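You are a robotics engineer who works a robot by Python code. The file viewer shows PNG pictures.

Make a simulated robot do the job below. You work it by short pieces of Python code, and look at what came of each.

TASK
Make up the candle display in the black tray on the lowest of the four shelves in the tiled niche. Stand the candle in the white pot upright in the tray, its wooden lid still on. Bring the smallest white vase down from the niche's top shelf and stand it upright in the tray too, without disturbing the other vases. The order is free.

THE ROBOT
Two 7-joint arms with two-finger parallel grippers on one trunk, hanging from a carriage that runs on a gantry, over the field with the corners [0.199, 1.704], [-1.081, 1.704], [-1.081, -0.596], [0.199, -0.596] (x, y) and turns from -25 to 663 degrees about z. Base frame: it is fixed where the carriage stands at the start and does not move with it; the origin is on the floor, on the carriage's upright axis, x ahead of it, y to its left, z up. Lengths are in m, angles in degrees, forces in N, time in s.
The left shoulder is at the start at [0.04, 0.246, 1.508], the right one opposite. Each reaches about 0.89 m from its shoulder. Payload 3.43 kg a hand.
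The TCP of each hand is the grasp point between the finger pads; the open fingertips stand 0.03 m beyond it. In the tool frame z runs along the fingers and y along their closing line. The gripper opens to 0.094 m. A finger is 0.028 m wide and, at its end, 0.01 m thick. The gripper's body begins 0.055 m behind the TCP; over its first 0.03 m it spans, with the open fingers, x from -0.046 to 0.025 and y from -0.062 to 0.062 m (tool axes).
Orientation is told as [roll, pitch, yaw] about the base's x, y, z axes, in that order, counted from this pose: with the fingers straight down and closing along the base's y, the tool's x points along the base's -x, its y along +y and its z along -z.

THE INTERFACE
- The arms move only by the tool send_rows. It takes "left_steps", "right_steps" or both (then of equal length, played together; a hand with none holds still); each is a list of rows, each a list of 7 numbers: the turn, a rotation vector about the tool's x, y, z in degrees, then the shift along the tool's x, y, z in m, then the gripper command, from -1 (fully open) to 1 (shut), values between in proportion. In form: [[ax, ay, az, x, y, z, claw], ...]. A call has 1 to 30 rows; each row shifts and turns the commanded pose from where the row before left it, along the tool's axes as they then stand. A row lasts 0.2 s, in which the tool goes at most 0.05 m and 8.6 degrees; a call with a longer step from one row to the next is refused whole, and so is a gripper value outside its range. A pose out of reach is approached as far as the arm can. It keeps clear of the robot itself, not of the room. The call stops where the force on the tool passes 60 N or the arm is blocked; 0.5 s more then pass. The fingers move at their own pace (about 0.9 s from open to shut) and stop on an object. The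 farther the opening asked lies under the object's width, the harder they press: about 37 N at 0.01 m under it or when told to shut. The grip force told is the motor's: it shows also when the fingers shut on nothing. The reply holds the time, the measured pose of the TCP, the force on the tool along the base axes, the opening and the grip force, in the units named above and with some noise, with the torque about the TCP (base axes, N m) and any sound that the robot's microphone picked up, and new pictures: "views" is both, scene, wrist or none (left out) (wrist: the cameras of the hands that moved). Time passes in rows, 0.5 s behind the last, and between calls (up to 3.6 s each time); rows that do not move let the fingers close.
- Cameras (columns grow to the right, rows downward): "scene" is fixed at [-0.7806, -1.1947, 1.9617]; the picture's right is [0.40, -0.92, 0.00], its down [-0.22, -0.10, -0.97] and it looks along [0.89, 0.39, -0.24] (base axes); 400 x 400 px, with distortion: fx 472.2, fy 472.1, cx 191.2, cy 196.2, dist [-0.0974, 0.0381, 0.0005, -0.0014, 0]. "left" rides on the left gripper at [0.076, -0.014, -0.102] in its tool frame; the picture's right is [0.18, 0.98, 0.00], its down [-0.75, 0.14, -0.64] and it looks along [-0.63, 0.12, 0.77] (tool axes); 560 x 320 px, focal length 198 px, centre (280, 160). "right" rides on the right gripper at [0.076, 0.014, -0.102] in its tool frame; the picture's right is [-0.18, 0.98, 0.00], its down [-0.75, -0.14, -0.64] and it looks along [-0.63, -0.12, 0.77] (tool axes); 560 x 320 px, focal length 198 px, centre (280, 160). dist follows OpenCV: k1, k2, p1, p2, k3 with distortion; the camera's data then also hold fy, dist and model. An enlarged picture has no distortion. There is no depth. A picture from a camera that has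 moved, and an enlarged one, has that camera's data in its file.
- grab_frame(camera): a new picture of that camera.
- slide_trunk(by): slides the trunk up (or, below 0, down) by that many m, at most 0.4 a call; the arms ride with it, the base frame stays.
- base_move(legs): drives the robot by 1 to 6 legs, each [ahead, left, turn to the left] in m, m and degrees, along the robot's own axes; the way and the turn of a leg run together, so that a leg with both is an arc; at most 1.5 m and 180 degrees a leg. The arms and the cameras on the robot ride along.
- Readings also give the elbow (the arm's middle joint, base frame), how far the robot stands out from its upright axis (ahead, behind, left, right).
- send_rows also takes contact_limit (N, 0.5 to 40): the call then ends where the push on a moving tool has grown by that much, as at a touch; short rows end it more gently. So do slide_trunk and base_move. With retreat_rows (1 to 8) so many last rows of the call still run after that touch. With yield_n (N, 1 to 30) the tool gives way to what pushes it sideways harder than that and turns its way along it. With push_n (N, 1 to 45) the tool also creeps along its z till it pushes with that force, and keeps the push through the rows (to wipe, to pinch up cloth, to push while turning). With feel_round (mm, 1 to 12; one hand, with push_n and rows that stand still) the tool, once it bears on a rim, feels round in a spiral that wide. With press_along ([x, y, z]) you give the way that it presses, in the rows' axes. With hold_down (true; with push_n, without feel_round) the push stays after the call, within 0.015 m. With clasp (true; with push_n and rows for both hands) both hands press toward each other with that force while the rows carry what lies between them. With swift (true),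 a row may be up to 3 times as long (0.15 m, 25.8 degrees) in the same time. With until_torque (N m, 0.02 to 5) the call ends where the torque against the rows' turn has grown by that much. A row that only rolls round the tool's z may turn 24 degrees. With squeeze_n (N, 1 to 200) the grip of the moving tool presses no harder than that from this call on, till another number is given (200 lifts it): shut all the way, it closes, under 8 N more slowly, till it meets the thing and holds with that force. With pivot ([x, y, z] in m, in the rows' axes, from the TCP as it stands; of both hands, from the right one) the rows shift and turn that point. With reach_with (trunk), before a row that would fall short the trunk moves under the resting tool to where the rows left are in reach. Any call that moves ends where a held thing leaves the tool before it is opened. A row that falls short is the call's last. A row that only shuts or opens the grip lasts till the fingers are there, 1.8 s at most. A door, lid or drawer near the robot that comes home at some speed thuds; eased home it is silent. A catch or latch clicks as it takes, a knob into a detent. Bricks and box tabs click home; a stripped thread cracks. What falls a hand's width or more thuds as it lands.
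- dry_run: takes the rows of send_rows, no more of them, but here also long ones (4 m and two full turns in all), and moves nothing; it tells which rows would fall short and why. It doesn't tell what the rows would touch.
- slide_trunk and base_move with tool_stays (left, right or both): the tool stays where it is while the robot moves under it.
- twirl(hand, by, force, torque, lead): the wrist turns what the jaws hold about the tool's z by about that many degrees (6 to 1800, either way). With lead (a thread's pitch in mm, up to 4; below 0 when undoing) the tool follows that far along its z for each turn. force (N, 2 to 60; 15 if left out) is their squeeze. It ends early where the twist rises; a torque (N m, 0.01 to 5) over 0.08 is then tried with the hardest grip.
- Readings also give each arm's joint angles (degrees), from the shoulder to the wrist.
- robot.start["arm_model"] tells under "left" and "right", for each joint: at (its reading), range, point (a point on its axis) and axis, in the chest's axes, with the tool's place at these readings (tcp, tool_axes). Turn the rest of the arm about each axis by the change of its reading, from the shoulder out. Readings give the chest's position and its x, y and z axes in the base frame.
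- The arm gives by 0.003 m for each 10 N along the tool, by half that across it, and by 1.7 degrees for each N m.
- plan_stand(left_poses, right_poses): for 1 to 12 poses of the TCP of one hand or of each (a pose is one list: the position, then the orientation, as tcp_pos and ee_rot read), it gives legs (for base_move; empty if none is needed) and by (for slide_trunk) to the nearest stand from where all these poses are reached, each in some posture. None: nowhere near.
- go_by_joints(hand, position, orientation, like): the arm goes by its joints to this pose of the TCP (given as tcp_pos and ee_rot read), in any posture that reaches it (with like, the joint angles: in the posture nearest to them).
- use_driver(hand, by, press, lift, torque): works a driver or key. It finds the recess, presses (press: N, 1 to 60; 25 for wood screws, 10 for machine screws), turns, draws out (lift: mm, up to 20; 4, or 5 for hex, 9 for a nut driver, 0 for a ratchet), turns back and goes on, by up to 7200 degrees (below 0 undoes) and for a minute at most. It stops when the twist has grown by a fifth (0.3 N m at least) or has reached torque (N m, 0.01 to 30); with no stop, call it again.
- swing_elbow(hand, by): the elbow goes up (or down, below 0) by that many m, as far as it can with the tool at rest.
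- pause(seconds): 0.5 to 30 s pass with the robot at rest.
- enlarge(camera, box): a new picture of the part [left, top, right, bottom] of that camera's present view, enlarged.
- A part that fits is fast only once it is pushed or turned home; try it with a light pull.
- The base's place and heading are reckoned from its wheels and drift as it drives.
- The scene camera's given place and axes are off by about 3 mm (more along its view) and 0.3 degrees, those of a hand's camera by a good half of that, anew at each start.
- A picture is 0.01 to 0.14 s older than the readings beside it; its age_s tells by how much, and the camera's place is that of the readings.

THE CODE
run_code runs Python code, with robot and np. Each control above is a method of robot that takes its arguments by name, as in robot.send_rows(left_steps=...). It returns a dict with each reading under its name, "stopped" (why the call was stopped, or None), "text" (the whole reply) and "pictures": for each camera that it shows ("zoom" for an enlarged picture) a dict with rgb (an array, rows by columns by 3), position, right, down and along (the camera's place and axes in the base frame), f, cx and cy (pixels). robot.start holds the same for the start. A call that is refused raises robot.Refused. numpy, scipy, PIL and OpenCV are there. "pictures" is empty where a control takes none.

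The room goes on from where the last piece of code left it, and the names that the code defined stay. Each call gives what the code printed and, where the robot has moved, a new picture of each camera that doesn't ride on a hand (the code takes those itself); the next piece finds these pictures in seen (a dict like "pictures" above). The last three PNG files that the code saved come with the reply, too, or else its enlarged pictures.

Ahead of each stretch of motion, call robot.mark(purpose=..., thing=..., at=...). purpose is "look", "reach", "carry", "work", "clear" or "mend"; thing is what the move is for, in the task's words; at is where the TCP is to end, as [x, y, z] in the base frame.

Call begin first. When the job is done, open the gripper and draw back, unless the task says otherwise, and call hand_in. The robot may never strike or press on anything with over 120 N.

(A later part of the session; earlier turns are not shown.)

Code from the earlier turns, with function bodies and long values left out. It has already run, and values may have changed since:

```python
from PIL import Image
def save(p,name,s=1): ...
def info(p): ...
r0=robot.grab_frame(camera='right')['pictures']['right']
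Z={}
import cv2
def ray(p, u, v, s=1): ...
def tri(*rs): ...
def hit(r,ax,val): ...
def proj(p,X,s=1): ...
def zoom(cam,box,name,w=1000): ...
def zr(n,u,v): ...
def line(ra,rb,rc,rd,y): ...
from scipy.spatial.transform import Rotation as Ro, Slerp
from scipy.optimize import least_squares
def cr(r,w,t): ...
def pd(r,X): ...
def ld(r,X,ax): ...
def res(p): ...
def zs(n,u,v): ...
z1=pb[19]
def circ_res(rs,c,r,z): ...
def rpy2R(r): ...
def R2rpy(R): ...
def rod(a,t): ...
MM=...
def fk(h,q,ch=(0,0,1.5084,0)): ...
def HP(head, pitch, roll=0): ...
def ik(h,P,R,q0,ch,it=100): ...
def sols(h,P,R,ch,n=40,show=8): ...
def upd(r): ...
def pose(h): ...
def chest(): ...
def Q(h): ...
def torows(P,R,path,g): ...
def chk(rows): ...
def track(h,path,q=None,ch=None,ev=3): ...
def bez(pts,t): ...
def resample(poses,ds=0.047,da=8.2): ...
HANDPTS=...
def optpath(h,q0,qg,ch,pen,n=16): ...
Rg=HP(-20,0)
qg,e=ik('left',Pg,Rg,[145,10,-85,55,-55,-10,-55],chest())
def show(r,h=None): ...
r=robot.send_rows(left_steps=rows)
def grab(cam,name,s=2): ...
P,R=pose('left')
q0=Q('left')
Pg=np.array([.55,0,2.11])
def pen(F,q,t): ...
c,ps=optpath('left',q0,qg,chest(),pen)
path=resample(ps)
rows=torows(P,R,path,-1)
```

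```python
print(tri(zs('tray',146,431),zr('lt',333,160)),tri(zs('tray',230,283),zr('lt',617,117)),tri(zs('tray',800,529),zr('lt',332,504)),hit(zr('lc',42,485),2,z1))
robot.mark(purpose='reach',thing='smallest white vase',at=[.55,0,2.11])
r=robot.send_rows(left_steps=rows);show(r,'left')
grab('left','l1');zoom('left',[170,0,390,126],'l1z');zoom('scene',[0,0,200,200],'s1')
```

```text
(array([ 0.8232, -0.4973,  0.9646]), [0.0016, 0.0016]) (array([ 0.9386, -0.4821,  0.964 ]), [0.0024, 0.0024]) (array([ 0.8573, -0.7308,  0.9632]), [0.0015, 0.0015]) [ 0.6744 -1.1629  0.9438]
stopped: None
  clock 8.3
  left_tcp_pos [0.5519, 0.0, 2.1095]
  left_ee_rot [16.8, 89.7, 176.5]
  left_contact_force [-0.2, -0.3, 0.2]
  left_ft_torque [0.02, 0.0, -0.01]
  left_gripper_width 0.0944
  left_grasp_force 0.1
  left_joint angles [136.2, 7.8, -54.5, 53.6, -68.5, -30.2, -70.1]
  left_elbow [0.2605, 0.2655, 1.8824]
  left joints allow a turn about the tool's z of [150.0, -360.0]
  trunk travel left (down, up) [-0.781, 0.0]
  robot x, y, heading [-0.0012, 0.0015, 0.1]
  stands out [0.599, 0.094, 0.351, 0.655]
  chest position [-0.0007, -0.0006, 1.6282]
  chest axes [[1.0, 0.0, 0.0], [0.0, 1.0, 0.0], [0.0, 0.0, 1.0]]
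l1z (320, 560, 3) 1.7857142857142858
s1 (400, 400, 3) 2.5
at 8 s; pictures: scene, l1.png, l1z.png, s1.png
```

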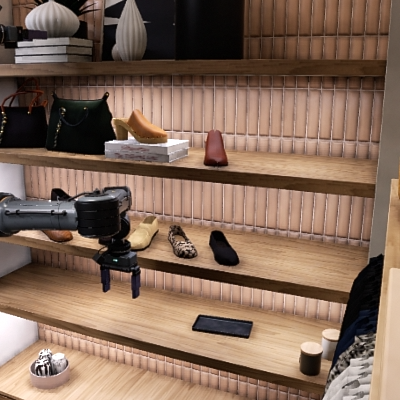

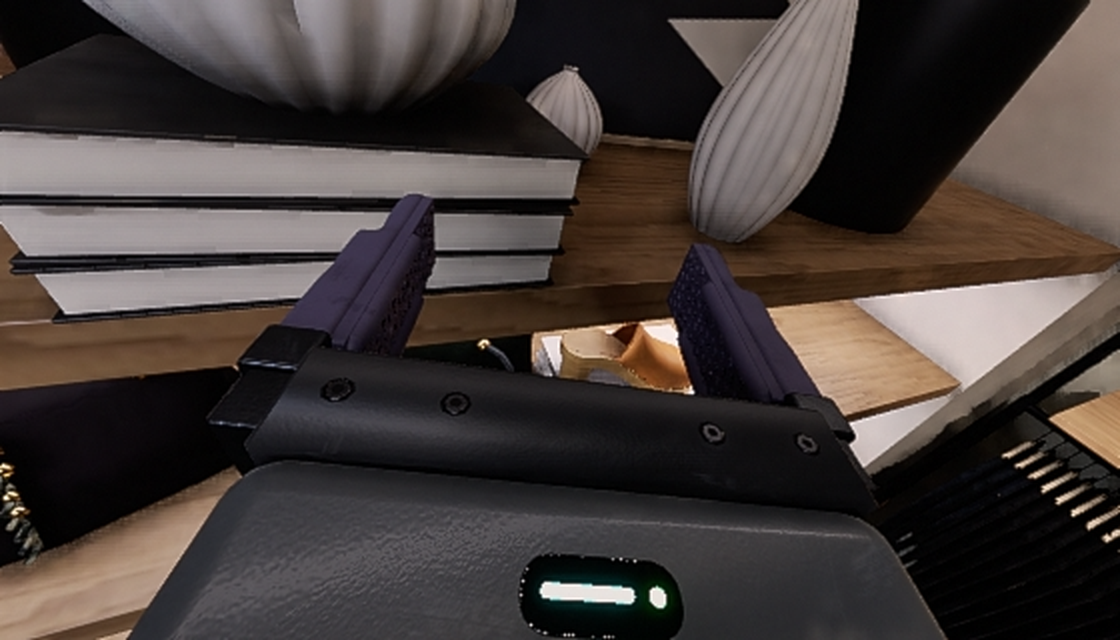

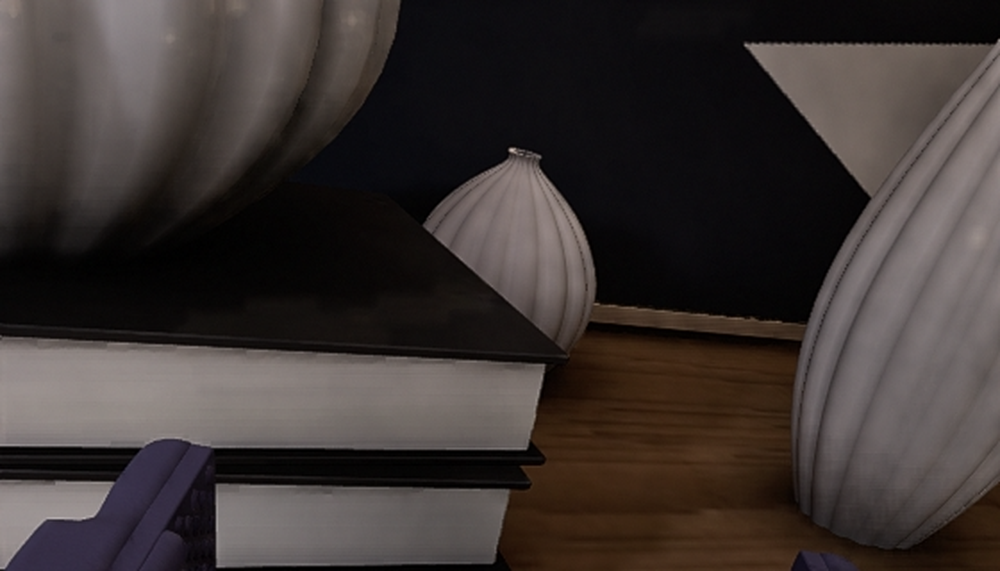

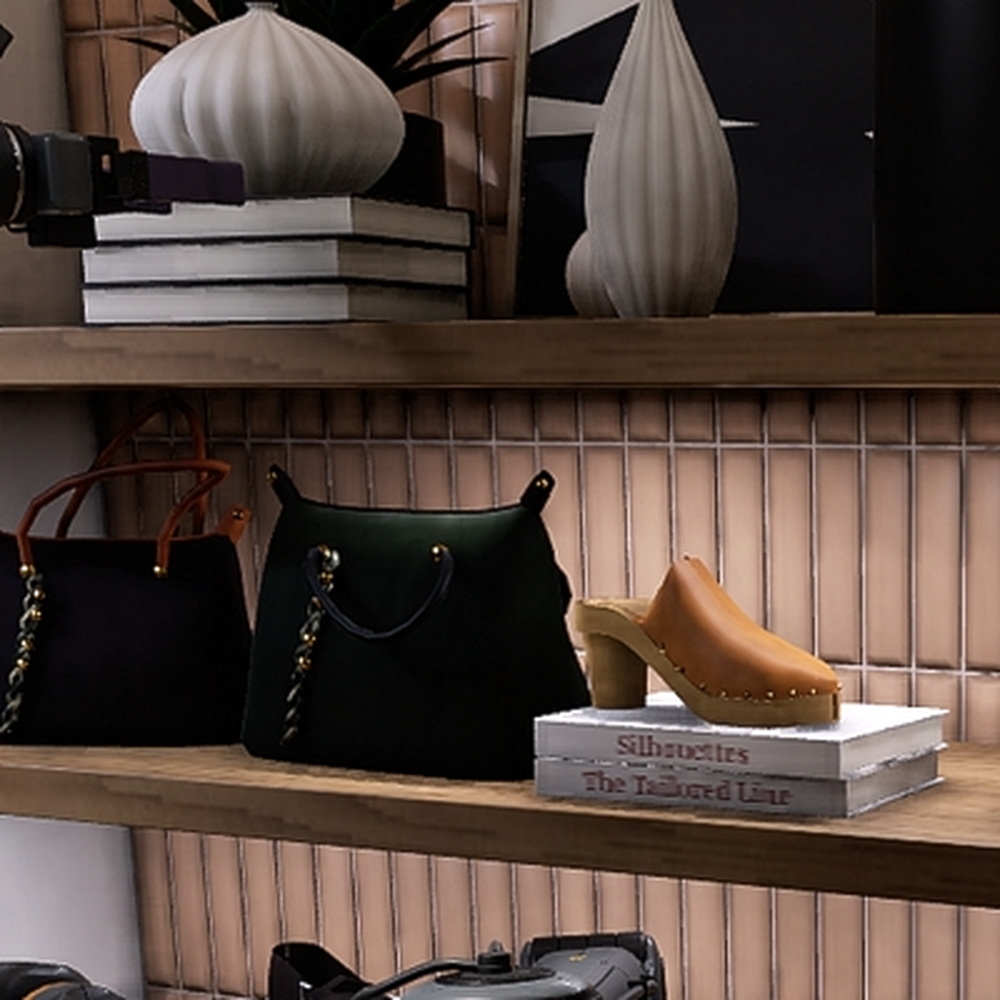

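```python
def sd(r,c):
    o,d=r;d=d[:2]/np.linalg.norm(d[:2]);v=np.array(c[:2])-o[:2];return d[0]*v[1]-d[1]*v[0]   # >0: c is left of ray
def zat(r,c):
    o,d=r;t=(np.array(c[:2])-o[:2])@d[:2]/(d[:2]@d[:2]);return o[2]+t*d[2]
rr=[zr('l1z',*u) for u in[(580,225),(593,260),(597,290),(590,320),(575,347)]]
s=least_squares(lambda p:[sd(zr('l1z',524,153),p),max(sd(r_,p) for r_ in rr)-p[2],sd(zs('top',307,590),p)+p[2]],[.9,-.13,.04]);sv=s.x;print('small',sv,'top',zat(zr('l1z',524,153),sv))
for r_ in rr+[zr('l1z',*u) for u in[(424,224),(450,193),(480,174),(508,158),(541,167),(560,195)]]+[zs('top',*u) for u in[(355,485),(325,520),(307,590),(317,635),(342,678)]]:print(round(sd(r_,sv),4),round(zat(r_,sv),4))
rl=[zr('l1z',*u) for u in[(793,420),(808,320),(840,245),(872,195)]];rr2=[zr('l1',*u) for u in[(800,195),(825,155),(843,100),(853,50)]]
s=least_squares(lambda p:[min(sd(r_,p) for r_ in rl)+p[2],max(sd(r_,p) for r_ in rr2)-p[2],sd(zs('top',350,420),p)+p[2],sd(zs('top',686,430),p)-p[2]],[.8,-.25,.05]);tv=s.x;print('tall',tv,s.fun)
print('book corner',tri(zr('l1z',569,357),zs('top2',536,292)),tri(zr('l1z',385,193),zs('top2',720,320)))
for u in[(0,325),(560,285),(1110,255)]:print('edge',hit(zr('l1',*u),2,2.019),hit(zr('l1',*u),0,.673))
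print('frame',hit(zr('l1z',592,321),2,2.019),hit(zr('l1z',803,341),2,2.019))
r3=[zr('l1z',*u) for u in[(399,0),(385,65)]]
s=least_squares(lambda p:[max(sd(r_,p) for r_ in r3)-p[2],sd(zs('top2',199,165),p)+p[2],sd(zs('top2',615,185),p)-p[2]],[.8,.1,.1]);bv=s.x;print('big',bv,zat(zs('top2',615,185),bv),zat(r3[0],bv))
zoom('left',[400,130,560,320],'lr');zoom('left',[255,25,325,85],'lv');zoom('scene',[0,0,80,80],'sh')
```

```text
small [ 0.9208 -0.1473  0.0488] top 2.121220351705984
0.0332 2.0974
0.0433 2.0838
0.0487 2.071
0.0488 2.0563
0.0445 2.0414
-0.0424 2.0831
-0.0319 2.0985
-0.019 2.1089
-0.007 2.1178
0.0091 2.1173
0.0206 2.1078
-0.0298 2.1002
-0.0413 2.0876
-0.0488 2.0625
-0.0457 2.0464
-0.037 2.031
tall [ 0.7577 -0.2804  0.0556] [ 0.0001 -0.0001 -0.0001  0.0001]
book corner (array([ 0.6759, -0.0655,  2.1123]), [0.0001, 0.0001]) (array([ 0.8385, -0.0586,  2.1119]), [0.0007, 0.0007])
edge [0.6719 0.2183 2.019 ] [0.673  0.2191 2.0181]
edge [ 0.6758 -0.0649  2.019 ] [ 0.673  -0.0634  2.0212]
edge [ 0.6644 -1.0546  2.019 ] [ 0.673  -1.1013  2.0119]
frame [ 1.0213 -0.2595  2.019 ] [ 1.019  -0.4352  2.019 ]
big [0.7569 0.0729 0.1034] 2.178589740926242 2.1749400336240567
lr (320, 560, 3) 1.7857142857142858
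lv (320, 560, 3) 1.7857142857142858
sh (400, 400, 3) 2.5
at 8 s; pictures: lr.png, lv.png, sh.png
```

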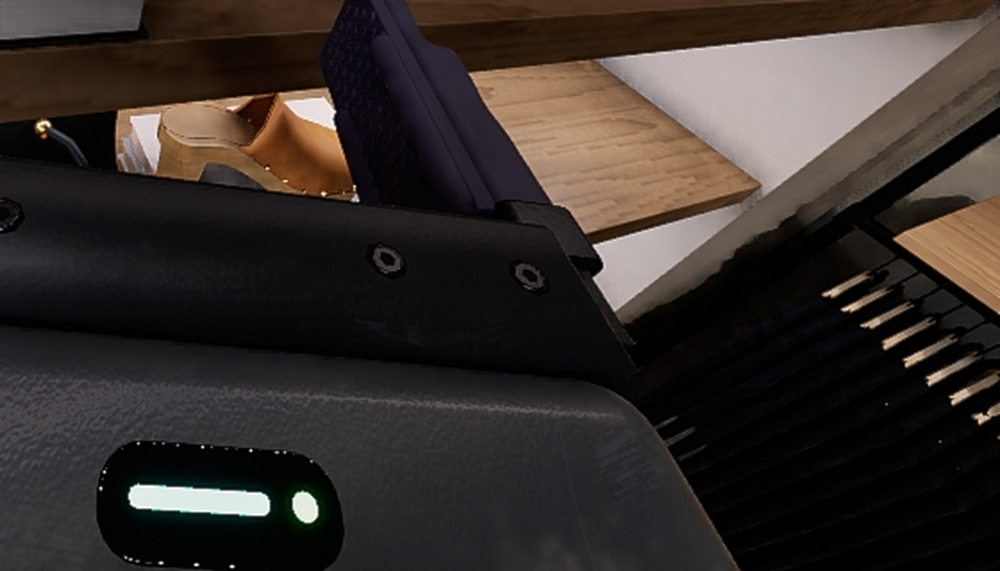

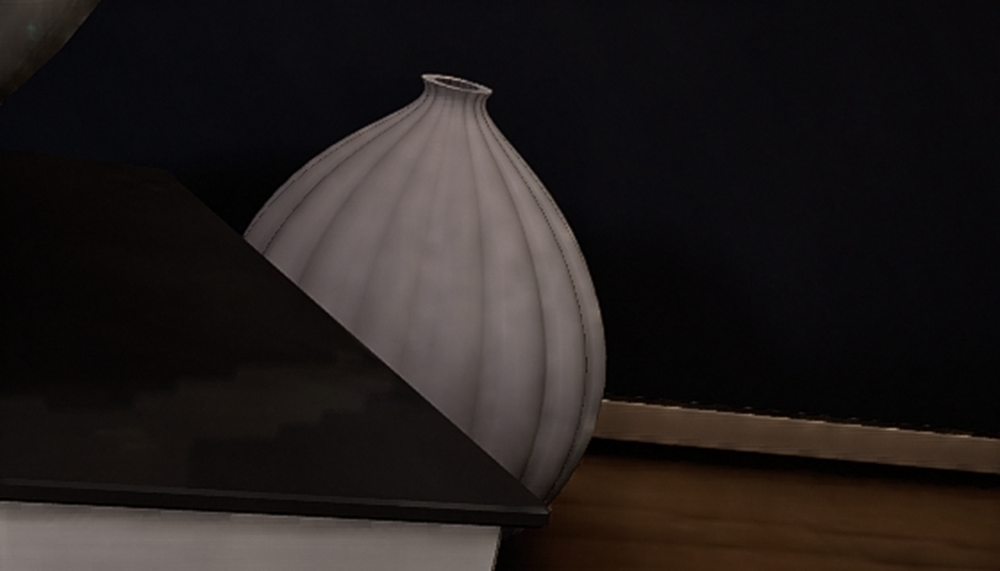

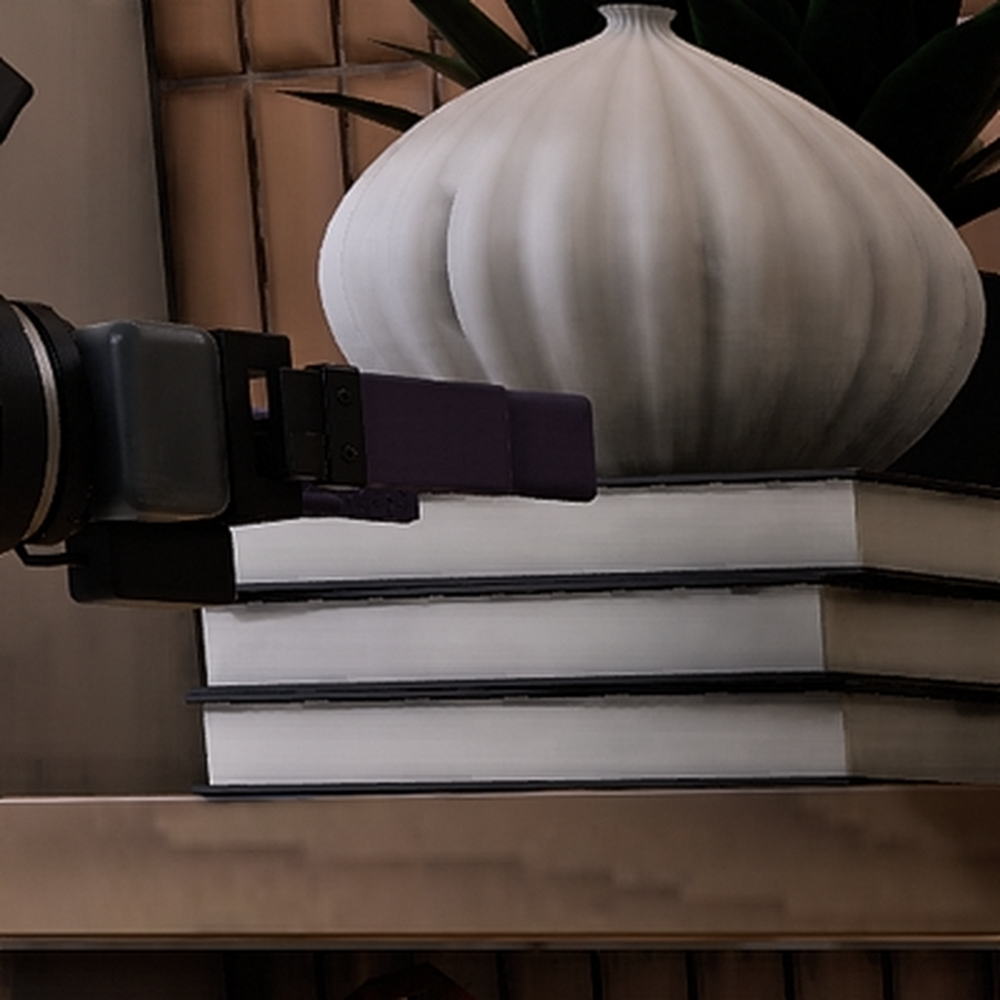

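```python
for ch in [(.195,-.30,1.628,0),(.195,-.36,1.628,0),(.195,-.42,1.628,0),(.195,-.30,1.628,-12),(.195,-.36,1.628,-12)]:
  for j3 in(-60,-90):
    q,e=ik('left',np.array([.91,-.146,2.095]),HP(0,0),[138,5,j3,35,-50,-10,-80],ch);print(ch,q.round(),round(e,4))
    track('left',[(np.array([x,-.146,2.10]),HP(0,0)) for x in np.arange(.91,.57,-.03)],q,ch,4)
```

```text
(0.195, -0.3, 1.628, 0) [137.  -1. -72.  11. -48. -21. -93.] 0.0001
0 [ 0.91  -0.146  2.1  ] [ 136.   -2.  -59.    8.  -44.  -29. -105.] 0.0001 el [ 0.457 -0.093  1.883] j5 [ 0.651 -0.11   2.09 ]
4 [ 0.79  -0.146  2.1  ] [146.  20. -84.  59. -67. -23. -58.] 0.0 el [0.415 0.032 1.904] j5 [ 0.528 -0.12   2.117]
8 [ 0.67  -0.146  2.1  ] [154.  26. -78.  77. -84. -22. -43.] 0.0 el [0.369 0.068 1.916] j5 [ 0.408 -0.126  2.122]
11 [ 0.58  -0.146  2.1  ] [170.  30. -90.  88. -84.  -8. -33.] 0.0071 el [0.289 0.088 1.933] j5 [ 0.317 -0.136  2.107]
(0.195, -0.3, 1.628, 0) [137.  -2. -74.   8. -48. -19. -93.] 0.0001
0 [ 0.91  -0.146  2.1  ] [ 136.   -2.  -59.    8.  -44.  -29. -105.] 0.0001 el [ 0.457 -0.093  1.883] j5 [ 0.651 -0.11   2.09 ]
4 [ 0.79  -0.146  2.1  ] [151.  -7. -85.   2. -68.  -9. -83.] 0.0506 el [ 0.395 -0.129  1.918] j5 [ 0.536 -0.145  2.165]
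8 [ 0.67  -0.146  2.1  ] [162.  -9. -85.   2. -84.  -8. -80.] 0.0861 el [ 0.333 -0.135  1.943] j5 [ 0.421 -0.156  2.213]
11 [ 0.58  -0.146  2.1  ] [ 167.  -16. -147.    2.  -84.   54.  -68.] 0.1109 el [ 0.332 -0.163  1.935] j5 [ 0.377 -0.23   2.208]
(0.195, -0.36, 1.628, 0) [136.   9. -73.  22. -50. -21. -91.] 0.0
0 [ 0.91  -0.146  2.1  ] [137.   6. -73.  16. -49. -19. -94.] 0.0001 el [ 0.461 -0.107  1.882] j5 [ 0.646 -0.121  2.098]
4 [ 0.79  -0.146  2.1  ] [139.  26. -69.  60. -70. -31. -69.] 0.0 el [0.434 0.009 1.875] j5 [ 0.533 -0.109  2.115]
8 [ 0.67  -0.146  2.1  ] [152.  34. -75.  79. -84. -22. -49.] 0.0 el [0.367 0.048 1.896] j5 [ 0.408 -0.124  2.119]
11 [ 0.58  -0.146  2.1  ] [170.  38. -89.  90. -84.  -8. -38.] 0.0041 el [0.285 0.068 1.911] j5 [ 0.315 -0.137  2.107]
(0.195, -0.36, 1.628, 0) [139.   8. -90.  23. -50.  -9. -79.] 0.0001
0 [ 0.91  -0.146  2.1  ] [139.   4. -91.  15. -50.  -6. -82.] 0.0001 el [ 0.457 -0.119  1.886] j5 [ 0.642 -0.138  2.101]
4 [ 0.79  -0.146  2.1  ] [145.  27. -82.  62. -67. -22. -62.] 0.0 el [0.411 0.013 1.89 ] j5 [ 0.528 -0.12   2.114]
8 [ 0.67  -0.146  2.1  ] [153.  34. -76.  79. -83. -22. -49.] 0.0 el [0.365 0.049 1.897] j5 [ 0.407 -0.124  2.119]
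11 [ 0.58  -0.146  2.1  ] [170.  38. -89.  90. -84.  -8. -38.] 0.0041 el [0.285 0.068 1.911] j5 [ 0.315 -0.137  2.107]
(0.195, -0.42, 1.628, 0) [136.  14. -73.  22. -50. -17. -95.] 0.0
0 [ 0.91  -0.146  2.1  ] [137.  11. -73.  15. -50. -15. -98.] 0.0001 el [ 0.46  -0.138  1.881] j5 [ 0.644 -0.126  2.097]
4 [ 0.79  -0.146  2.1  ] [139.  32. -68.  61. -69. -28. -74.] 0.0 el [ 0.426 -0.018  1.863] j5 [ 0.531 -0.111  2.11 ]
8 [ 0.67  -0.146  2.1  ] [149.  40. -71.  79. -84. -22. -56.] 0.0 el [0.368 0.021 1.873] j5 [ 0.408 -0.122  2.117]
11 [ 0.58  -0.146  2.1  ] [170.  44. -89.  90. -84.  -7. -45.] 0.0007 el [0.28  0.041 1.888] j5 [ 0.313 -0.139  2.107]
(0.195, -0.42, 1.628, 0) [139.  14. -90.  24. -49.  -6. -83.] 0.0
0 [ 0.91  -0.146  2.1  ] [139.  11. -91.  17. -49.  -3. -84.] 0.0001 el [ 0.456 -0.142  1.885] j5 [ 0.642 -0.142  2.1  ]
4 [ 0.79  -0.146  2.1  ] [145.  33. -82.  62. -65. -19. -67.] 0.0 el [ 0.403 -0.014  1.877] j5 [ 0.526 -0.122  2.11 ]
8 [ 0.67  -0.146  2.1  ] [153.  41. -77.  80. -81. -19. -55.] 0.0 el [0.355 0.024 1.878] j5 [ 0.406 -0.125  2.115]
11 [ 0.58  -0.146  2.1  ] [170.  44. -89.  90. -84.  -7. -45.] 0.0007 el [0.28  0.041 1.888] j5 [ 0.313 -0.139  2.107]
(0.195, -0.3, 1.628, -12) [137.  23. -74.  43. -59. -35. -82.] 0.0001
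0 [ 0.91  -0.146  2.1  ] [137.  22. -74.  41. -59. -34. -83.] 0.0 el [ 0.516 -0.016  1.873] j5 [ 0.655 -0.102  2.106]
4 [ 0.79  -0.146  2.1  ] [142.  29. -67.  65. -83. -41. -61.] 0.0 el [0.494 0.033 1.878] j5 [ 0.541 -0.101  2.124]
8 [ 0.67  -0.146  2.1  ] [170.  33. -99.  84. -84. -14. -38.] 0.0045 el [0.374 0.076 1.923] j5 [ 0.408 -0.132  2.114]
11 [ 0.58  -0.146  2.1  ] [170.  40. -90.  94. -84. -15. -37.] 0.067 el [0.373 0.112 1.903] j5 [ 0.363 -0.1    2.093]
(0.195, -0.3, 1.628, -12) [143.  22. -91.  43. -58. -24. -72.] 0.0
0 [ 0.91  -0.146  2.1  ] [143.  21. -91.  41. -58. -23. -72.] 0.0 el [ 0.497 -0.017  1.889] j5 [ 0.648 -0.117  2.109]
4 [ 0.79  -0.146  2.1  ] [150.  31. -85.  67. -77. -29. -55.] 0.0 el [0.462 0.045 1.896] j5 [ 0.532 -0.115  2.122]
8 [ 0.67  -0.146  2.1  ] [170.  33. -99.  84. -84. -14. -38.] 0.0045 el [0.374 0.076 1.923] j5 [ 0.408 -0.132  2.114]
11 [ 0.58  -0.146  2.1  ] [170.  40. -90.  94. -84. -15. -37.] 0.067 el [0.373 0.112 1.903] j5 [ 0.363 -0.1    2.093]
(0.195, -0.36, 1.628, -12) [137.  29. -73.  45. -59. -32. -85.] 0.0
0 [ 0.91  -0.146  2.1  ] [137.  28. -73.  43. -59. -32. -86.] 0.0 el [ 0.513 -0.038  1.864] j5 [ 0.654 -0.105  2.103]
4 [ 0.79  -0.146  2.1  ] [142.  36. -66.  67. -82. -38. -66.] 0.0 el [0.488 0.012 1.864] j5 [ 0.538 -0.102  2.12 ]
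8 [ 0.67  -0.146  2.1  ] [170.  41. -97.  86. -84. -15. -44.] 0.0067 el [0.377 0.057 1.899] j5 [ 0.409 -0.129  2.112]
11 [ 0.58  -0.146  2.1  ] [170.  48. -88.  96. -84. -15. -44.] 0.0681 el [0.375 0.09  1.874] j5 [ 0.363 -0.099  2.086]
(0.195, -0.36, 1.628, -12) [144.  29. -91.  46. -58. -21. -75.] 0.0001
0 [ 0.91  -0.146  2.1  ] [144.  28. -91.  44. -58. -21. -76.] 0.0 el [ 0.494 -0.037  1.881] j5 [ 0.647 -0.119  2.107]
4 [ 0.79  -0.146  2.1  ] [152.  38. -85.  70. -76. -26. -60.] 0.0 el [0.454 0.024 1.881] j5 [ 0.53  -0.116  2.118]
8 [ 0.67  -0.146  2.1  ] [170.  41. -97.  86. -84. -15. -44.] 0.0067 el [0.377 0.057 1.899] j5 [ 0.409 -0.129  2.112]
11 [ 0.58  -0.146  2.1  ] [170.  48. -88.  96. -84. -15. -44.] 0.0681 el [0.375 0.09  1.874] j5 [ 0.363 -0.099  2.086]
at 8 s; pictures: none, as the robot has not moved
```

```python
P,R=pose('left');q=Q('left')
for t in np.linspace(0,1,11):
    ch=(.08*t,-.40*t,1.628,-7*t);q,e=ik('left',P,R,q,ch)
print(q.round(),e)
q=track('left',[(P+(np.array([.62,-.146,2.12])-P)*t,HP(-20*(1-t),0)) for t in np.linspace(0,1,6)],q,ch)
ch=(.197,-.40,1.628,-7)
q=track('left',[(np.array([x,-.146,2.11]),HP(0,0)) for x in np.linspace(.737,.915,7)]+[(np.array([.915,-.146,2.09]),HP(0,0))],q,ch)
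for u in[(650,990),(700,760),(745,570),(770,470),(840,380),(900,362),(935,38)]:
    print(u,[hit(zs('rside',*u),0,x).round(3) for x in(0,.2,.5)])
print([hit(zr('lr',*u),2,z) for u in[(823,297),(980,423)] for z in(1.4,1.5)],[hit(zr('lr',893,237),2,z) for z in(1.55,1.65)])
zoom('scene',[0,170,160,310],'sr')
```

```text
[154.  55. -66.  62. -84.  -0. -87.] 1.2147597622974294e-06
0 [0.552 0.    2.11 ] [154.  55. -66.  63. -84.  -1. -87.] 0.0 el [0.266 0.09  1.827] j5 [0.3   0.093 2.11 ]
3 [ 0.593 -0.088  2.116] [151.  47. -71.  71. -80. -16. -71.] 0.0 el [0.29  0.052 1.854] j5 [ 0.333 -0.03   2.123]
5 [ 0.62  -0.146  2.12 ] [151.  37. -76.  68. -81. -26. -63.] 0.0 el [0.304 0.003 1.883] j5 [ 0.36  -0.116  2.135]
0 [ 0.737 -0.146  2.11 ] [150.  39. -75.  71. -81. -26. -61.] 0.0 el [0.423 0.01  1.877] j5 [ 0.477 -0.116  2.127]
3 [ 0.826 -0.146  2.11 ] [145.  34. -79.  57. -67. -25. -73.] 0.0 el [ 0.454 -0.02   1.875] j5 [ 0.565 -0.114  2.12 ]
6 [ 0.915 -0.146  2.11 ] [141.  21. -83.  29. -54. -17. -87.] 0.0 el [ 0.482 -0.095  1.883] j5 [ 0.65  -0.124  2.111]
7 [ 0.915 -0.146  2.09 ] [139.  27. -83.  40. -54. -20. -83.] 0.0 el [ 0.487 -0.063  1.869] j5 [ 0.652 -0.119  2.093]
(650, 990) [array([ 0.   , -1.123,  1.382]), array([ 0.2  , -1.105,  1.234]), array([ 0.5  , -1.078,  1.011])]
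(700, 760) [array([ 0.   , -1.135,  1.497]), array([ 0.2  , -1.12 ,  1.379]), array([ 0.5  , -1.098,  1.2  ])]
(745, 570) [array([ 0.   , -1.145,  1.586]), array([ 0.2  , -1.133,  1.491]), array([ 0.5  , -1.116,  1.347])]
(770, 470) [array([ 0.   , -1.151,  1.631]), array([ 0.2  , -1.141,  1.547]), array([ 0.5  , -1.125,  1.42 ])]
(840, 380) [array([ 0.   , -1.174,  1.673]), array([ 0.2  , -1.169,  1.599]), array([ 0.5  , -1.162,  1.489])]
(900, 362) [array([ 0.   , -1.194,  1.684]), array([ 0.2  , -1.195,  1.613]), array([ 0.5  , -1.196,  1.506])]
(935, 38) [array([ 0.   , -1.194,  1.811]), array([ 0.2  , -1.194,  1.772]), array([ 0.5  , -1.195,  1.714])]
[array([ 0.5368, -1.5248,  1.4   ]), array([ 0.5272, -1.3246,  1.5   ]), array([ 0.301 , -1.5292,  1.4   ]), array([ 0.3214, -1.3285,  1.5   ])] [array([ 0.5604, -1.5615,  1.55  ]), array([ 0.5447, -1.3083,  1.65  ])]
sr (400, 400, 3) 2.5
at 8 s; pictures: sr.png
```

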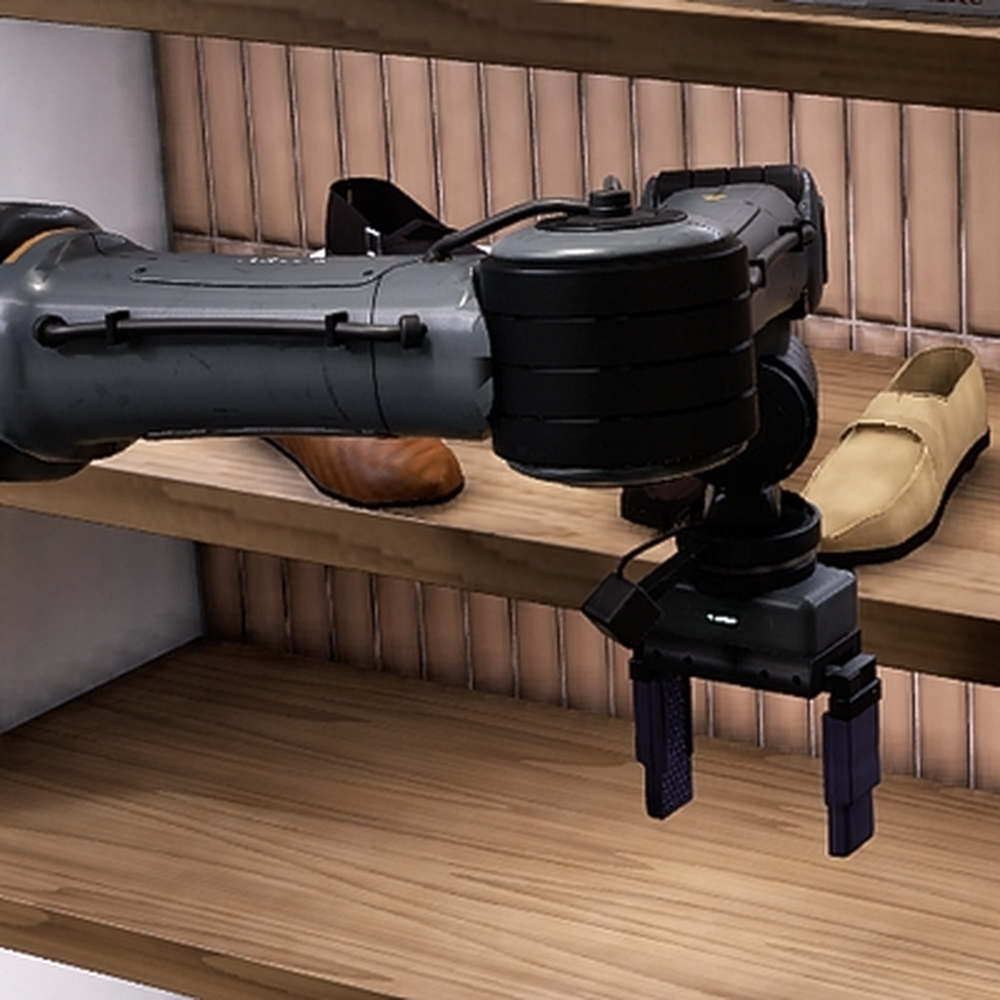

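```python
def lin(h,wps,g,ds=0.047,da=8.2,start=None):
    P,R=pose(h) if start is None else start
    path=resample([(P,R)]+[(np.array(p,float),r) for p,r in wps],ds,da)
    return torows(P,R,path,g),path
robot.mark(purpose='reach',thing='smallest white vase',at=[.61,-.146,2.115])
r=robot.base_move(legs=[[0.08,-0.385,-6]],tool_stays='left');show(r)
rows,path=lin('left',[([.61,-.146,2.115],HP(0,0))],-1,ds=.035);track('left',path);d=robot.dry_run(left_steps=rows)['text'];print(d)
if r['stopped'] is None and d.startswith('every'):
    r=robot.send_rows(left_steps=rows);show(r,'left')
p=grab('left','l2');u=proj(p,[sv[0],sv[1],2.07]);zoom('left',[int(u[0]-40),int(max(0,u[1]-40)),int(u[0]+40),int(u[1]+40)],'l2z');zoom('scene',[0,0,200,200],'s2')
```

```text
stopped: None
  clock 16.6
  left_tcp_pos [0.5496, -0.0048, 2.1097]
  left_ee_rot [-89.5, 89.8, 70.6]
  left_contact_force [-0.2, 0.5, -0.1]
  left_ft_torque [-0.02, 0.03, -0.01]
  left_gripper_width 0.0944
  left_grasp_force 0.0
  left_joint angles [145.6, 52.0, -55.8, 60.7, -84.4, -6.7, -88.8]
  left_elbow [0.2682, 0.0869, 1.8282]
  right_tcp_pos [0.3443, -0.8944, 1.3534]
  right_ee_rot [0.0, -0.1, -6.2]
  right_contact_force [0.9, -0.6, 0.2]
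  right_ft_torque [-0.01, 0.04, 0.0]
  right_gripper_width 0.0939
  right_grasp_force 0.0
  right_joint angles [-16.1, 95.3, 10.9, 119.4, -82.9, 1.8, 120.8]
  right_elbow [0.0743, -0.9789, 1.657]
  trunk travel left (down, up) [-0.781, 0.0]
  robot x, y, heading [0.06, -0.3915, -6.3]
  stands out [0.491, 0.094, 0.575, 0.655]
  chest position [0.0579, -0.3918, 1.6278]
  chest axes [[0.9943, -0.107, 0.0001], [0.107, 0.9943, 0.0001], [-0.0001, -0.0001, 1.0]]
0 [ 0.562 -0.033  2.111] [144.  50. -57.  65. -83. -12. -83.] 0.0001 el [0.273 0.077 1.831] j5 [0.31  0.055 2.113]
3 [ 0.598 -0.118  2.114] [144.  40. -64.  68. -81. -27. -70.] 0.0 el [0.296 0.027 1.861] j5 [ 0.341 -0.066  2.126]
4 [ 0.61  -0.146  2.115] [144.  35. -66.  66. -82. -32. -66.] 0.0 el [0.302 0.001 1.874] j5 [ 0.354 -0.108  2.132]
every row is in reach
stopped: None
  clock 18.1
  left_tcp_pos [0.611, -0.1471, 2.1154]
  left_ee_rot [-16.1, 89.8, 163.9]
  left_contact_force [-0.1, -0.1, -0.2]
  left_ft_torque [0.01, 0.02, 0.02]
  left_gripper_width 0.0944
  left_grasp_force 0.1
  left_joint angles [147.8, 35.6, -73.2, 66.8, -79.4, -27.6, -64.1]
  left_elbow [0.2906, 0.0066, 1.8799]
  left joints allow a turn about the tool's z of [120.0, -240.0]
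  trunk travel left (down, up) [-0.781, 0.0]
  robot x, y, heading [0.06, -0.3915, -6.3]
  stands out [0.559, 0.094, 0.497, 0.655]
  chest position [0.0579, -0.3918, 1.6276]
  chest axes [[0.9943, -0.1069, 0.0], [0.1069, 0.9943, 0.0001], [0.0, -0.0001, 1.0]]
l2z (320, 560, 3) 1.7857142857142858
s2 (400, 400, 3) 2.5
at 18 s; pictures: scene, l2.png, l2z.png, s2.png
```

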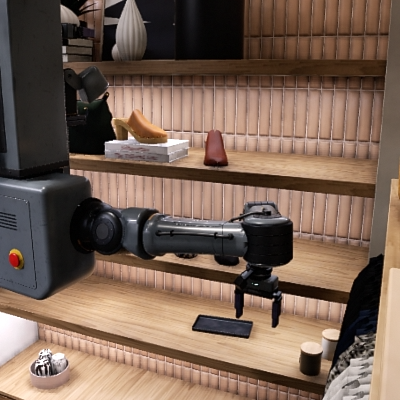

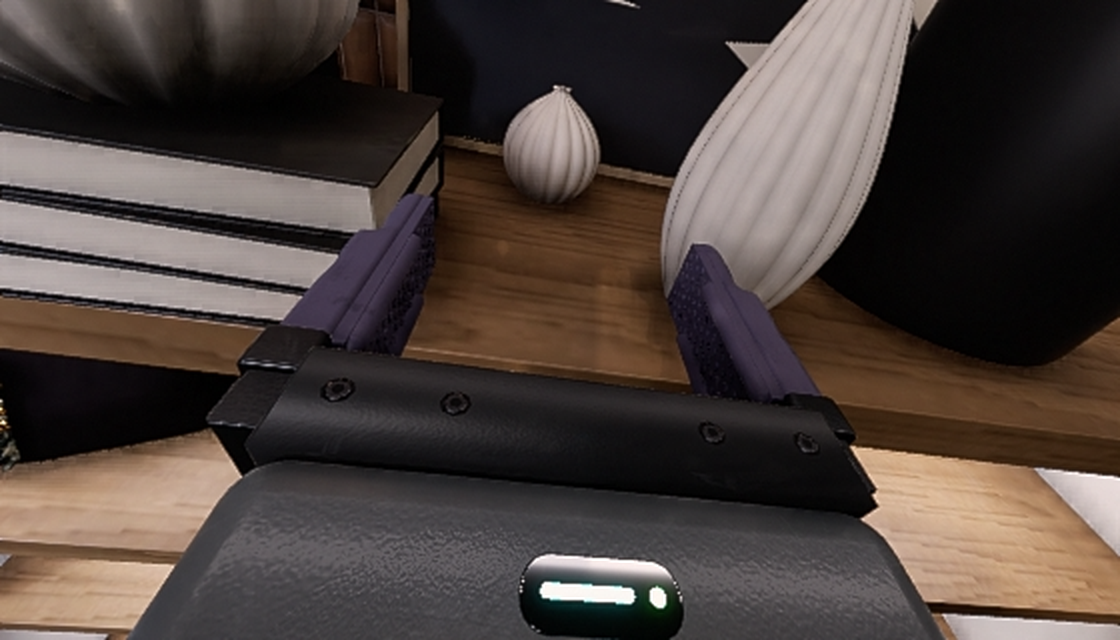

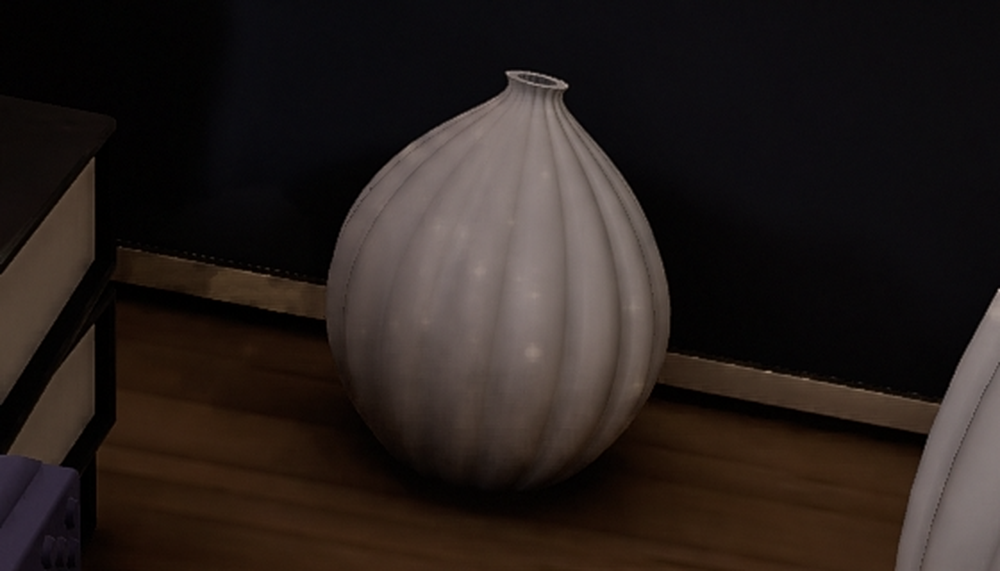

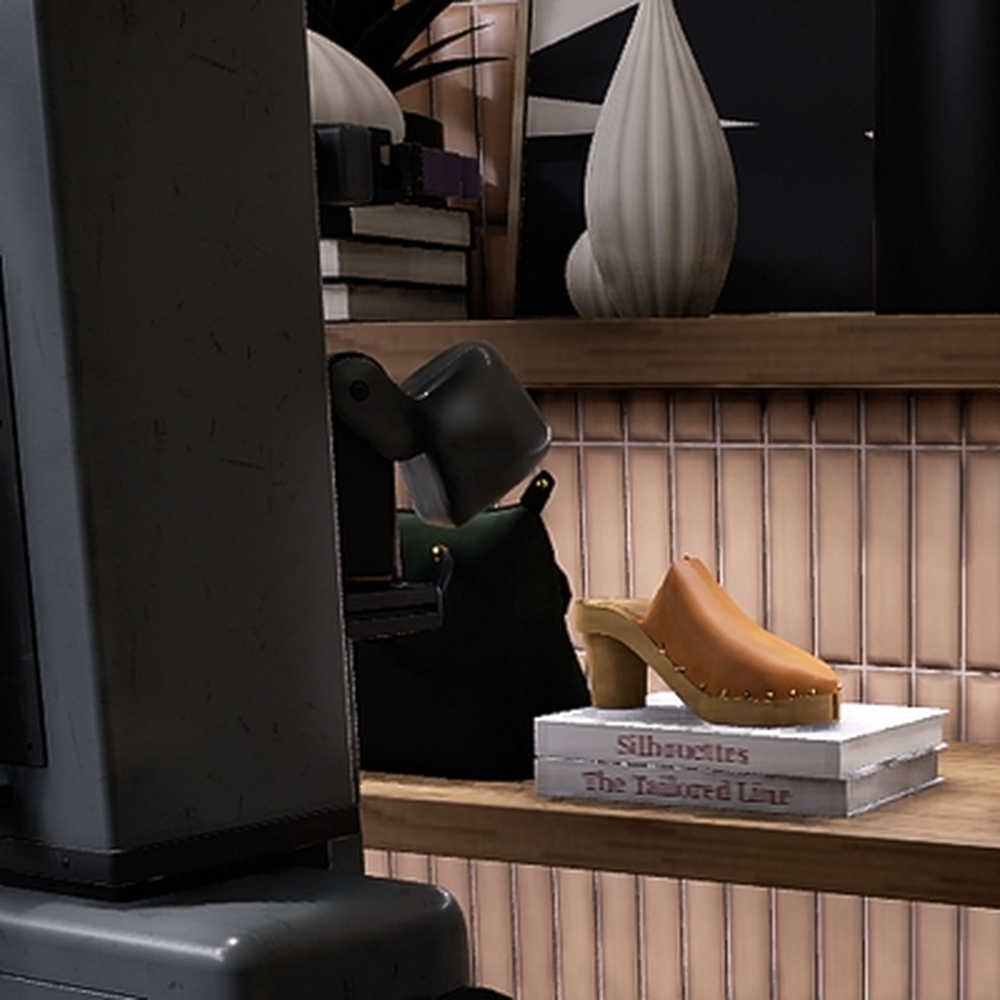

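```python
m=tri(zr('l2z',537,79),zr('lv',457,84));print('mouth',m);vc=m[0]
print('book',tri(zr('l2',374,184),zr('l1z',569,357)),tri(zr('l2z',116,119),zr('l1z',385,193)))
for u in[(505,71),(508,87),(440,123),(380,170),(345,222),(329,270),(326,315),(334,365),(360,420),(569,86),(563,100),(600,148),(640,208),(662,265),(670,315),(664,360),(640,410)]:
    r_=zr('l2z',*u);print(u,round(sd(r_,vc),4),round(zat(r_,vc),4))
for u in[(661,250),(668,195),(690,145),(745,70),(850,225),(880,165),(897,100)]:
    r_=zr('l2',*u);print('tall',round(sd(r_,tv),4),round(zat(r_,tv),4))
print('base front',hit(zr('l2z',490,490),2,2.019))
def rect(p,c,e1,e2,w,h,res,name,grid=0.01):
    a=(np.arange(int(w/res))*res-w/2);b=(np.arange(int(h/res))*res-h/2)
    X=np.array(c)+a[None,:,None]*np.array(e1)+b[:,None,None]*np.array(e2)
    uv=(proj(p,X)-0.5).astype(np.float32)
    im=cv2.remap(np.asarray(p['rgb']).astype(np.uint8),uv[...,0],uv[...,1],cv2.INTER_CUBIC);raw=im.copy()
    ov=im.copy()
    for k in range(-40,41):
        x=int(round((k*grid+w/2)/res));y=int(round((k*grid+h/2)/res));col=(255,0,0) if k==0 else (0,255,0)
        cv2.line(ov,(x,0),(x,im.shape[0]),col,1);cv2.line(ov,(0,y),(im.shape[1],y),col,1)
    Image.fromarray(cv2.addWeighted(ov,.35,im,.65,0)).save(name);return raw
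rect(Z['l2z'],vc-[0,0,.05],[0,-1,0],[0,0,-1],.14,.13,.00015,'rect.png')
grab('right','r2')
```

```text
mouth (array([ 0.9211, -0.1478,  2.1217]), [0.0006, 0.0006])
book (array([ 0.6763, -0.0656,  2.1128]), [0.0005, 0.0005]) (array([ 0.841 , -0.0595,  2.1123]), [0.0002, 0.0002])
(505, 71) -0.0084 2.1226
(508, 87) -0.007 2.1192
(440, 123) -0.023 2.1079
(380, 170) -0.037 2.0944
(345, 222) -0.0447 2.0803
(329, 270) -0.0478 2.0675
(326, 315) -0.0475 2.0554
(334, 365) -0.044 2.0417
(360, 420) -0.0349 2.0266
(569, 86) 0.0083 2.1224
(563, 100) 0.0074 2.119
(600, 148) 0.0191 2.1101
(640, 208) 0.0327 2.0984
(662, 265) 0.0419 2.086
(670, 315) 0.0472 2.074
(664, 360) 0.0485 2.0618
(640, 410) 0.0452 2.0464
tall -0.0469 2.0542
tall -0.0565 2.0959
tall -0.0545 2.1303
tall -0.0405 2.1753
tall 0.0529 2.1174
tall 0.0477 2.1507
tall 0.0369 2.1798
base front [ 0.9042 -0.1533  2.019 ]
at 18 s; pictures: rect.png, r2.png
```

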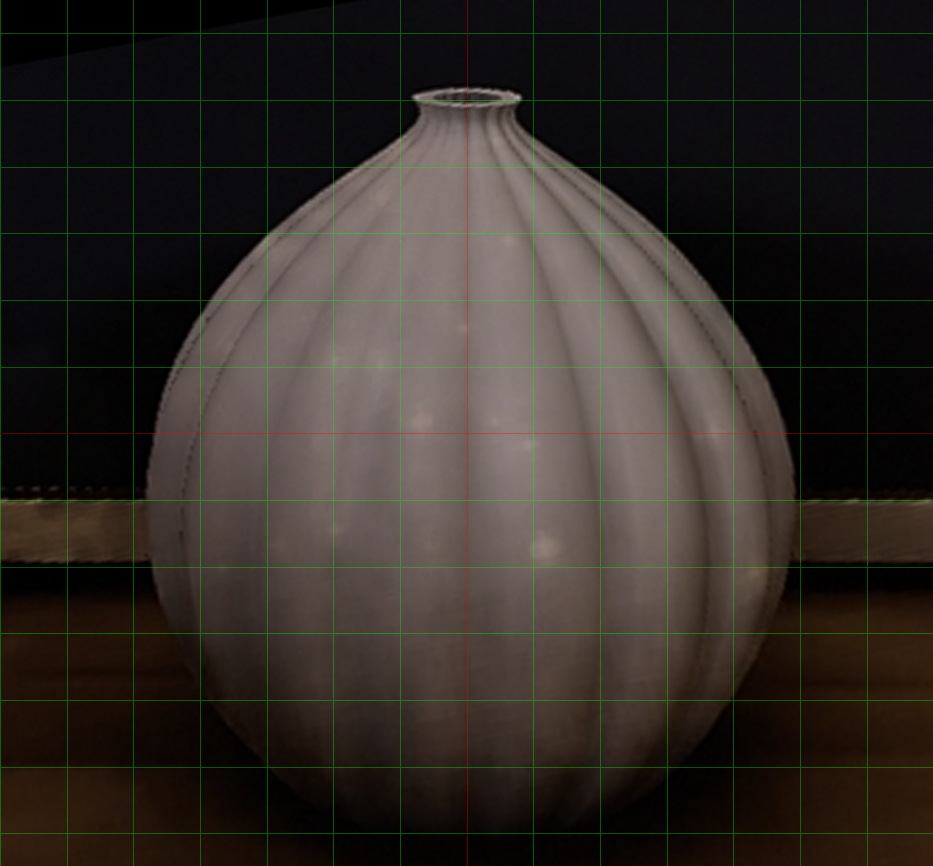

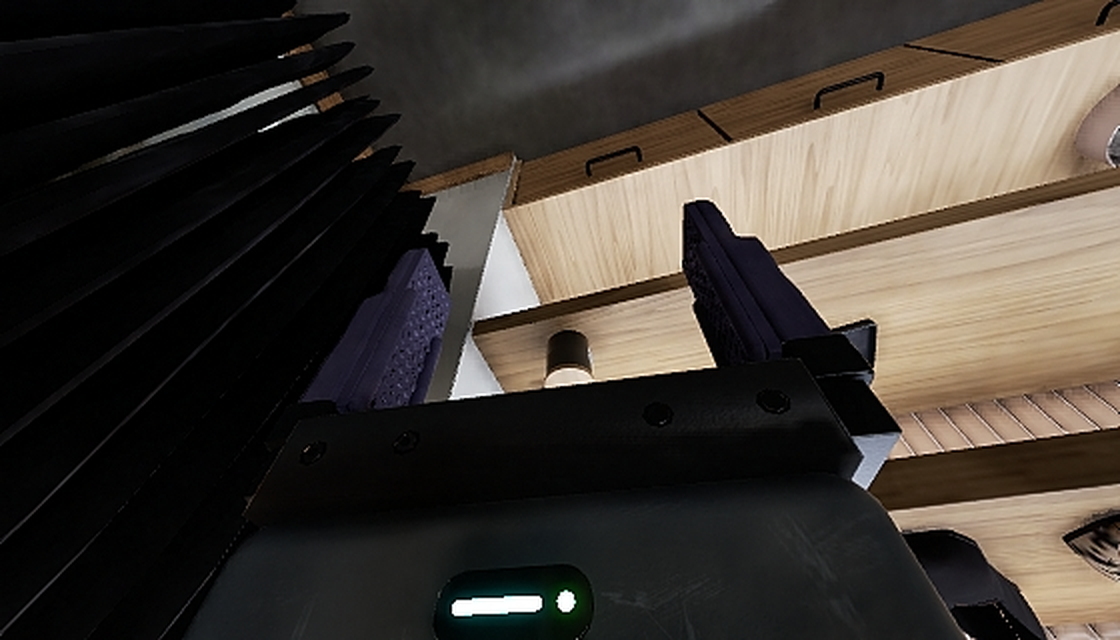

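```python
P,R=pose('left');c0=chest()
for j3 in(-73,-90,-105):
    q=Q('left').copy()
    for k in range(30):
        q[2]+=np.clip(j3-q[2],-4,4);q,e=ik('left',P,R,q,c0)
    print('start',q.round(),fk('left',q,c0)[2][3])
    ch=(.197,-.39,1.628,c0[3])
    q=track('left',[(np.array([x,-.146,2.11]),HP(0,0)) for x in np.linspace(.75,.913,7)]+[(np.array([.913,-.148,2.09]),HP(1,0))],q,ch,6)
    F=fk('left',q,ch);print('j5 ends',F[2][4]+.043*F[3][4],F[2][4]-.043*F[3][4])
print(tri(ray(r0,33,162,2),zr('r2',400,118)),tri(ray(r0,48,184,2),zr('r2',400,118)),tri(ray(r0,48,184,2),zr('r2',402,147)))
```

```text
start [148.  35. -73.  67. -79. -28. -64.] [0.2906 0.0038 1.8805]
0 [ 0.75  -0.146  2.11 ] [147.  36. -73.  69. -80. -28. -63.] 0.0001 el [0.431 0.01  1.877] j5 [ 0.491 -0.113  2.127]
6 [ 0.913 -0.146  2.11 ] [140.  19. -80.  28. -54. -19. -88.] 0.0 el [ 0.481 -0.091  1.883] j5 [ 0.649 -0.121  2.111]
7 [ 0.913 -0.148  2.09 ] [138.  24. -80.  40. -55. -23. -83.] 0.0 el [ 0.487 -0.062  1.869] j5 [ 0.651 -0.122  2.094]
j5 ends [ 0.6344 -0.1617  2.089 ] [ 0.6668 -0.0826  2.0986]
start [156.  36. -90.  69. -73. -18. -59.] [0.2588 0.0101 1.8951]
0 [ 0.75  -0.146  2.11 ] [156.  37. -90.  71. -73. -18. -58.] 0.0001 el [0.399 0.017 1.892] j5 [ 0.486 -0.125  2.123]
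6 [ 0.913 -0.146  2.11 ] [144.  18. -97.  30. -52.  -8. -77.] 0.0 el [ 0.47  -0.094  1.892] j5 [ 0.646 -0.136  2.112]
7 [ 0.913 -0.148  2.09 ] [143.  24. -96.  41. -53. -13. -73.] 0.0 el [ 0.471 -0.063  1.883] j5 [ 0.647 -0.135  2.095]
j5 ends [ 0.6374 -0.1755  2.0832] [ 0.656  -0.0952  2.1076]
start [ 164.   35. -105.   71.  -67.   -9.  -53.] [0.2291 0.0094 1.9084]
0 [ 0.75  -0.146  2.11 ] [ 164.   36. -105.   73.  -67.  -10.  -52.] 0.0001 el [0.368 0.016 1.906] j5 [ 0.483 -0.135  2.119]
6 [ 0.913 -0.146  2.11 ] [ 147.   18. -111.   33.  -49.    1.  -67.] 0.0 el [ 0.46  -0.094  1.9  ] j5 [ 0.645 -0.147  2.11 ]
7 [ 0.913 -0.148  2.09 ] [ 147.   23. -110.   43.  -49.   -5.  -64.] 0.0 el [ 0.457 -0.067  1.895] j5 [ 0.645 -0.146  2.093]
j5 ends [ 0.6417 -0.1845  2.0744] [ 0.6485 -0.1076  2.1123]
(array([ 0.3228, -1.1282,  0.8384]), [0.0193, 0.0193]) (array([ 0.3354, -1.1278,  0.8432]), [0.0063, 0.0063]) (array([ 0.3544, -1.1473,  0.8335]), [0.024, 0.024])
at 18 s; pictures: none, as the robot has not moved
```

```python
def drive(dx,dy,**kw):
    a=np.radians(chest()[3]);return robot.base_move(legs=[[float(dx*np.cos(a)+dy*np.sin(a)),float(-dx*np.sin(a)+dy*np.cos(a)),0]],**kw)
robot.mark(purpose='reach',thing='smallest white vase',at=[.913,-.148,2.09])
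r=drive(.136,.002,contact_limit=6);show(r,'left')
p=grab('left','l3');u=proj(p,[sv[0],sv[1],2.07]);zoom('left',[int(u[0]-55),int(max(0,u[1]-55)),int(u[0]+55),int(u[1]+55)],'l3z')
rect(Z['l3z'],vc-[0,0,.05],[0,-1,0],[0,0,-1],.14,.13,.00015,'rect.png');
```

```text
stopped: None
  clock 21.2
  left_tcp_pos [0.7465, -0.1446, 2.1143]
  left_ee_rot [-32.7, 89.8, 147.1]
  left_contact_force [-1.2, 0.2, 0.6]
  left_ft_torque [0.01, 0.01, -0.01]
  left_gripper_width 0.0944
  left_grasp_force 0.0
  left_joint angles [147.7, 35.8, -73.1, 66.9, -79.4, -27.5, -64.2]
  left_elbow [0.4244, 0.0059, 1.8814]
  trunk travel left (down, up) [-0.781, 0.0]
  robot x, y, heading [0.193, -0.3886, -6.2]
  stands out [0.559, 0.094, 0.497, 0.655]
  chest position [0.1937, -0.39, 1.6268]
  chest axes [[0.9943, -0.107, 0.0003], [0.107, 0.9943, 0.0001], [-0.0003, -0.0001, 1.0]]
l3z (320, 560, 3) 1.7857142857142858
at 21 s; pictures: scene, l3.png, l3z.png, rect.png
```

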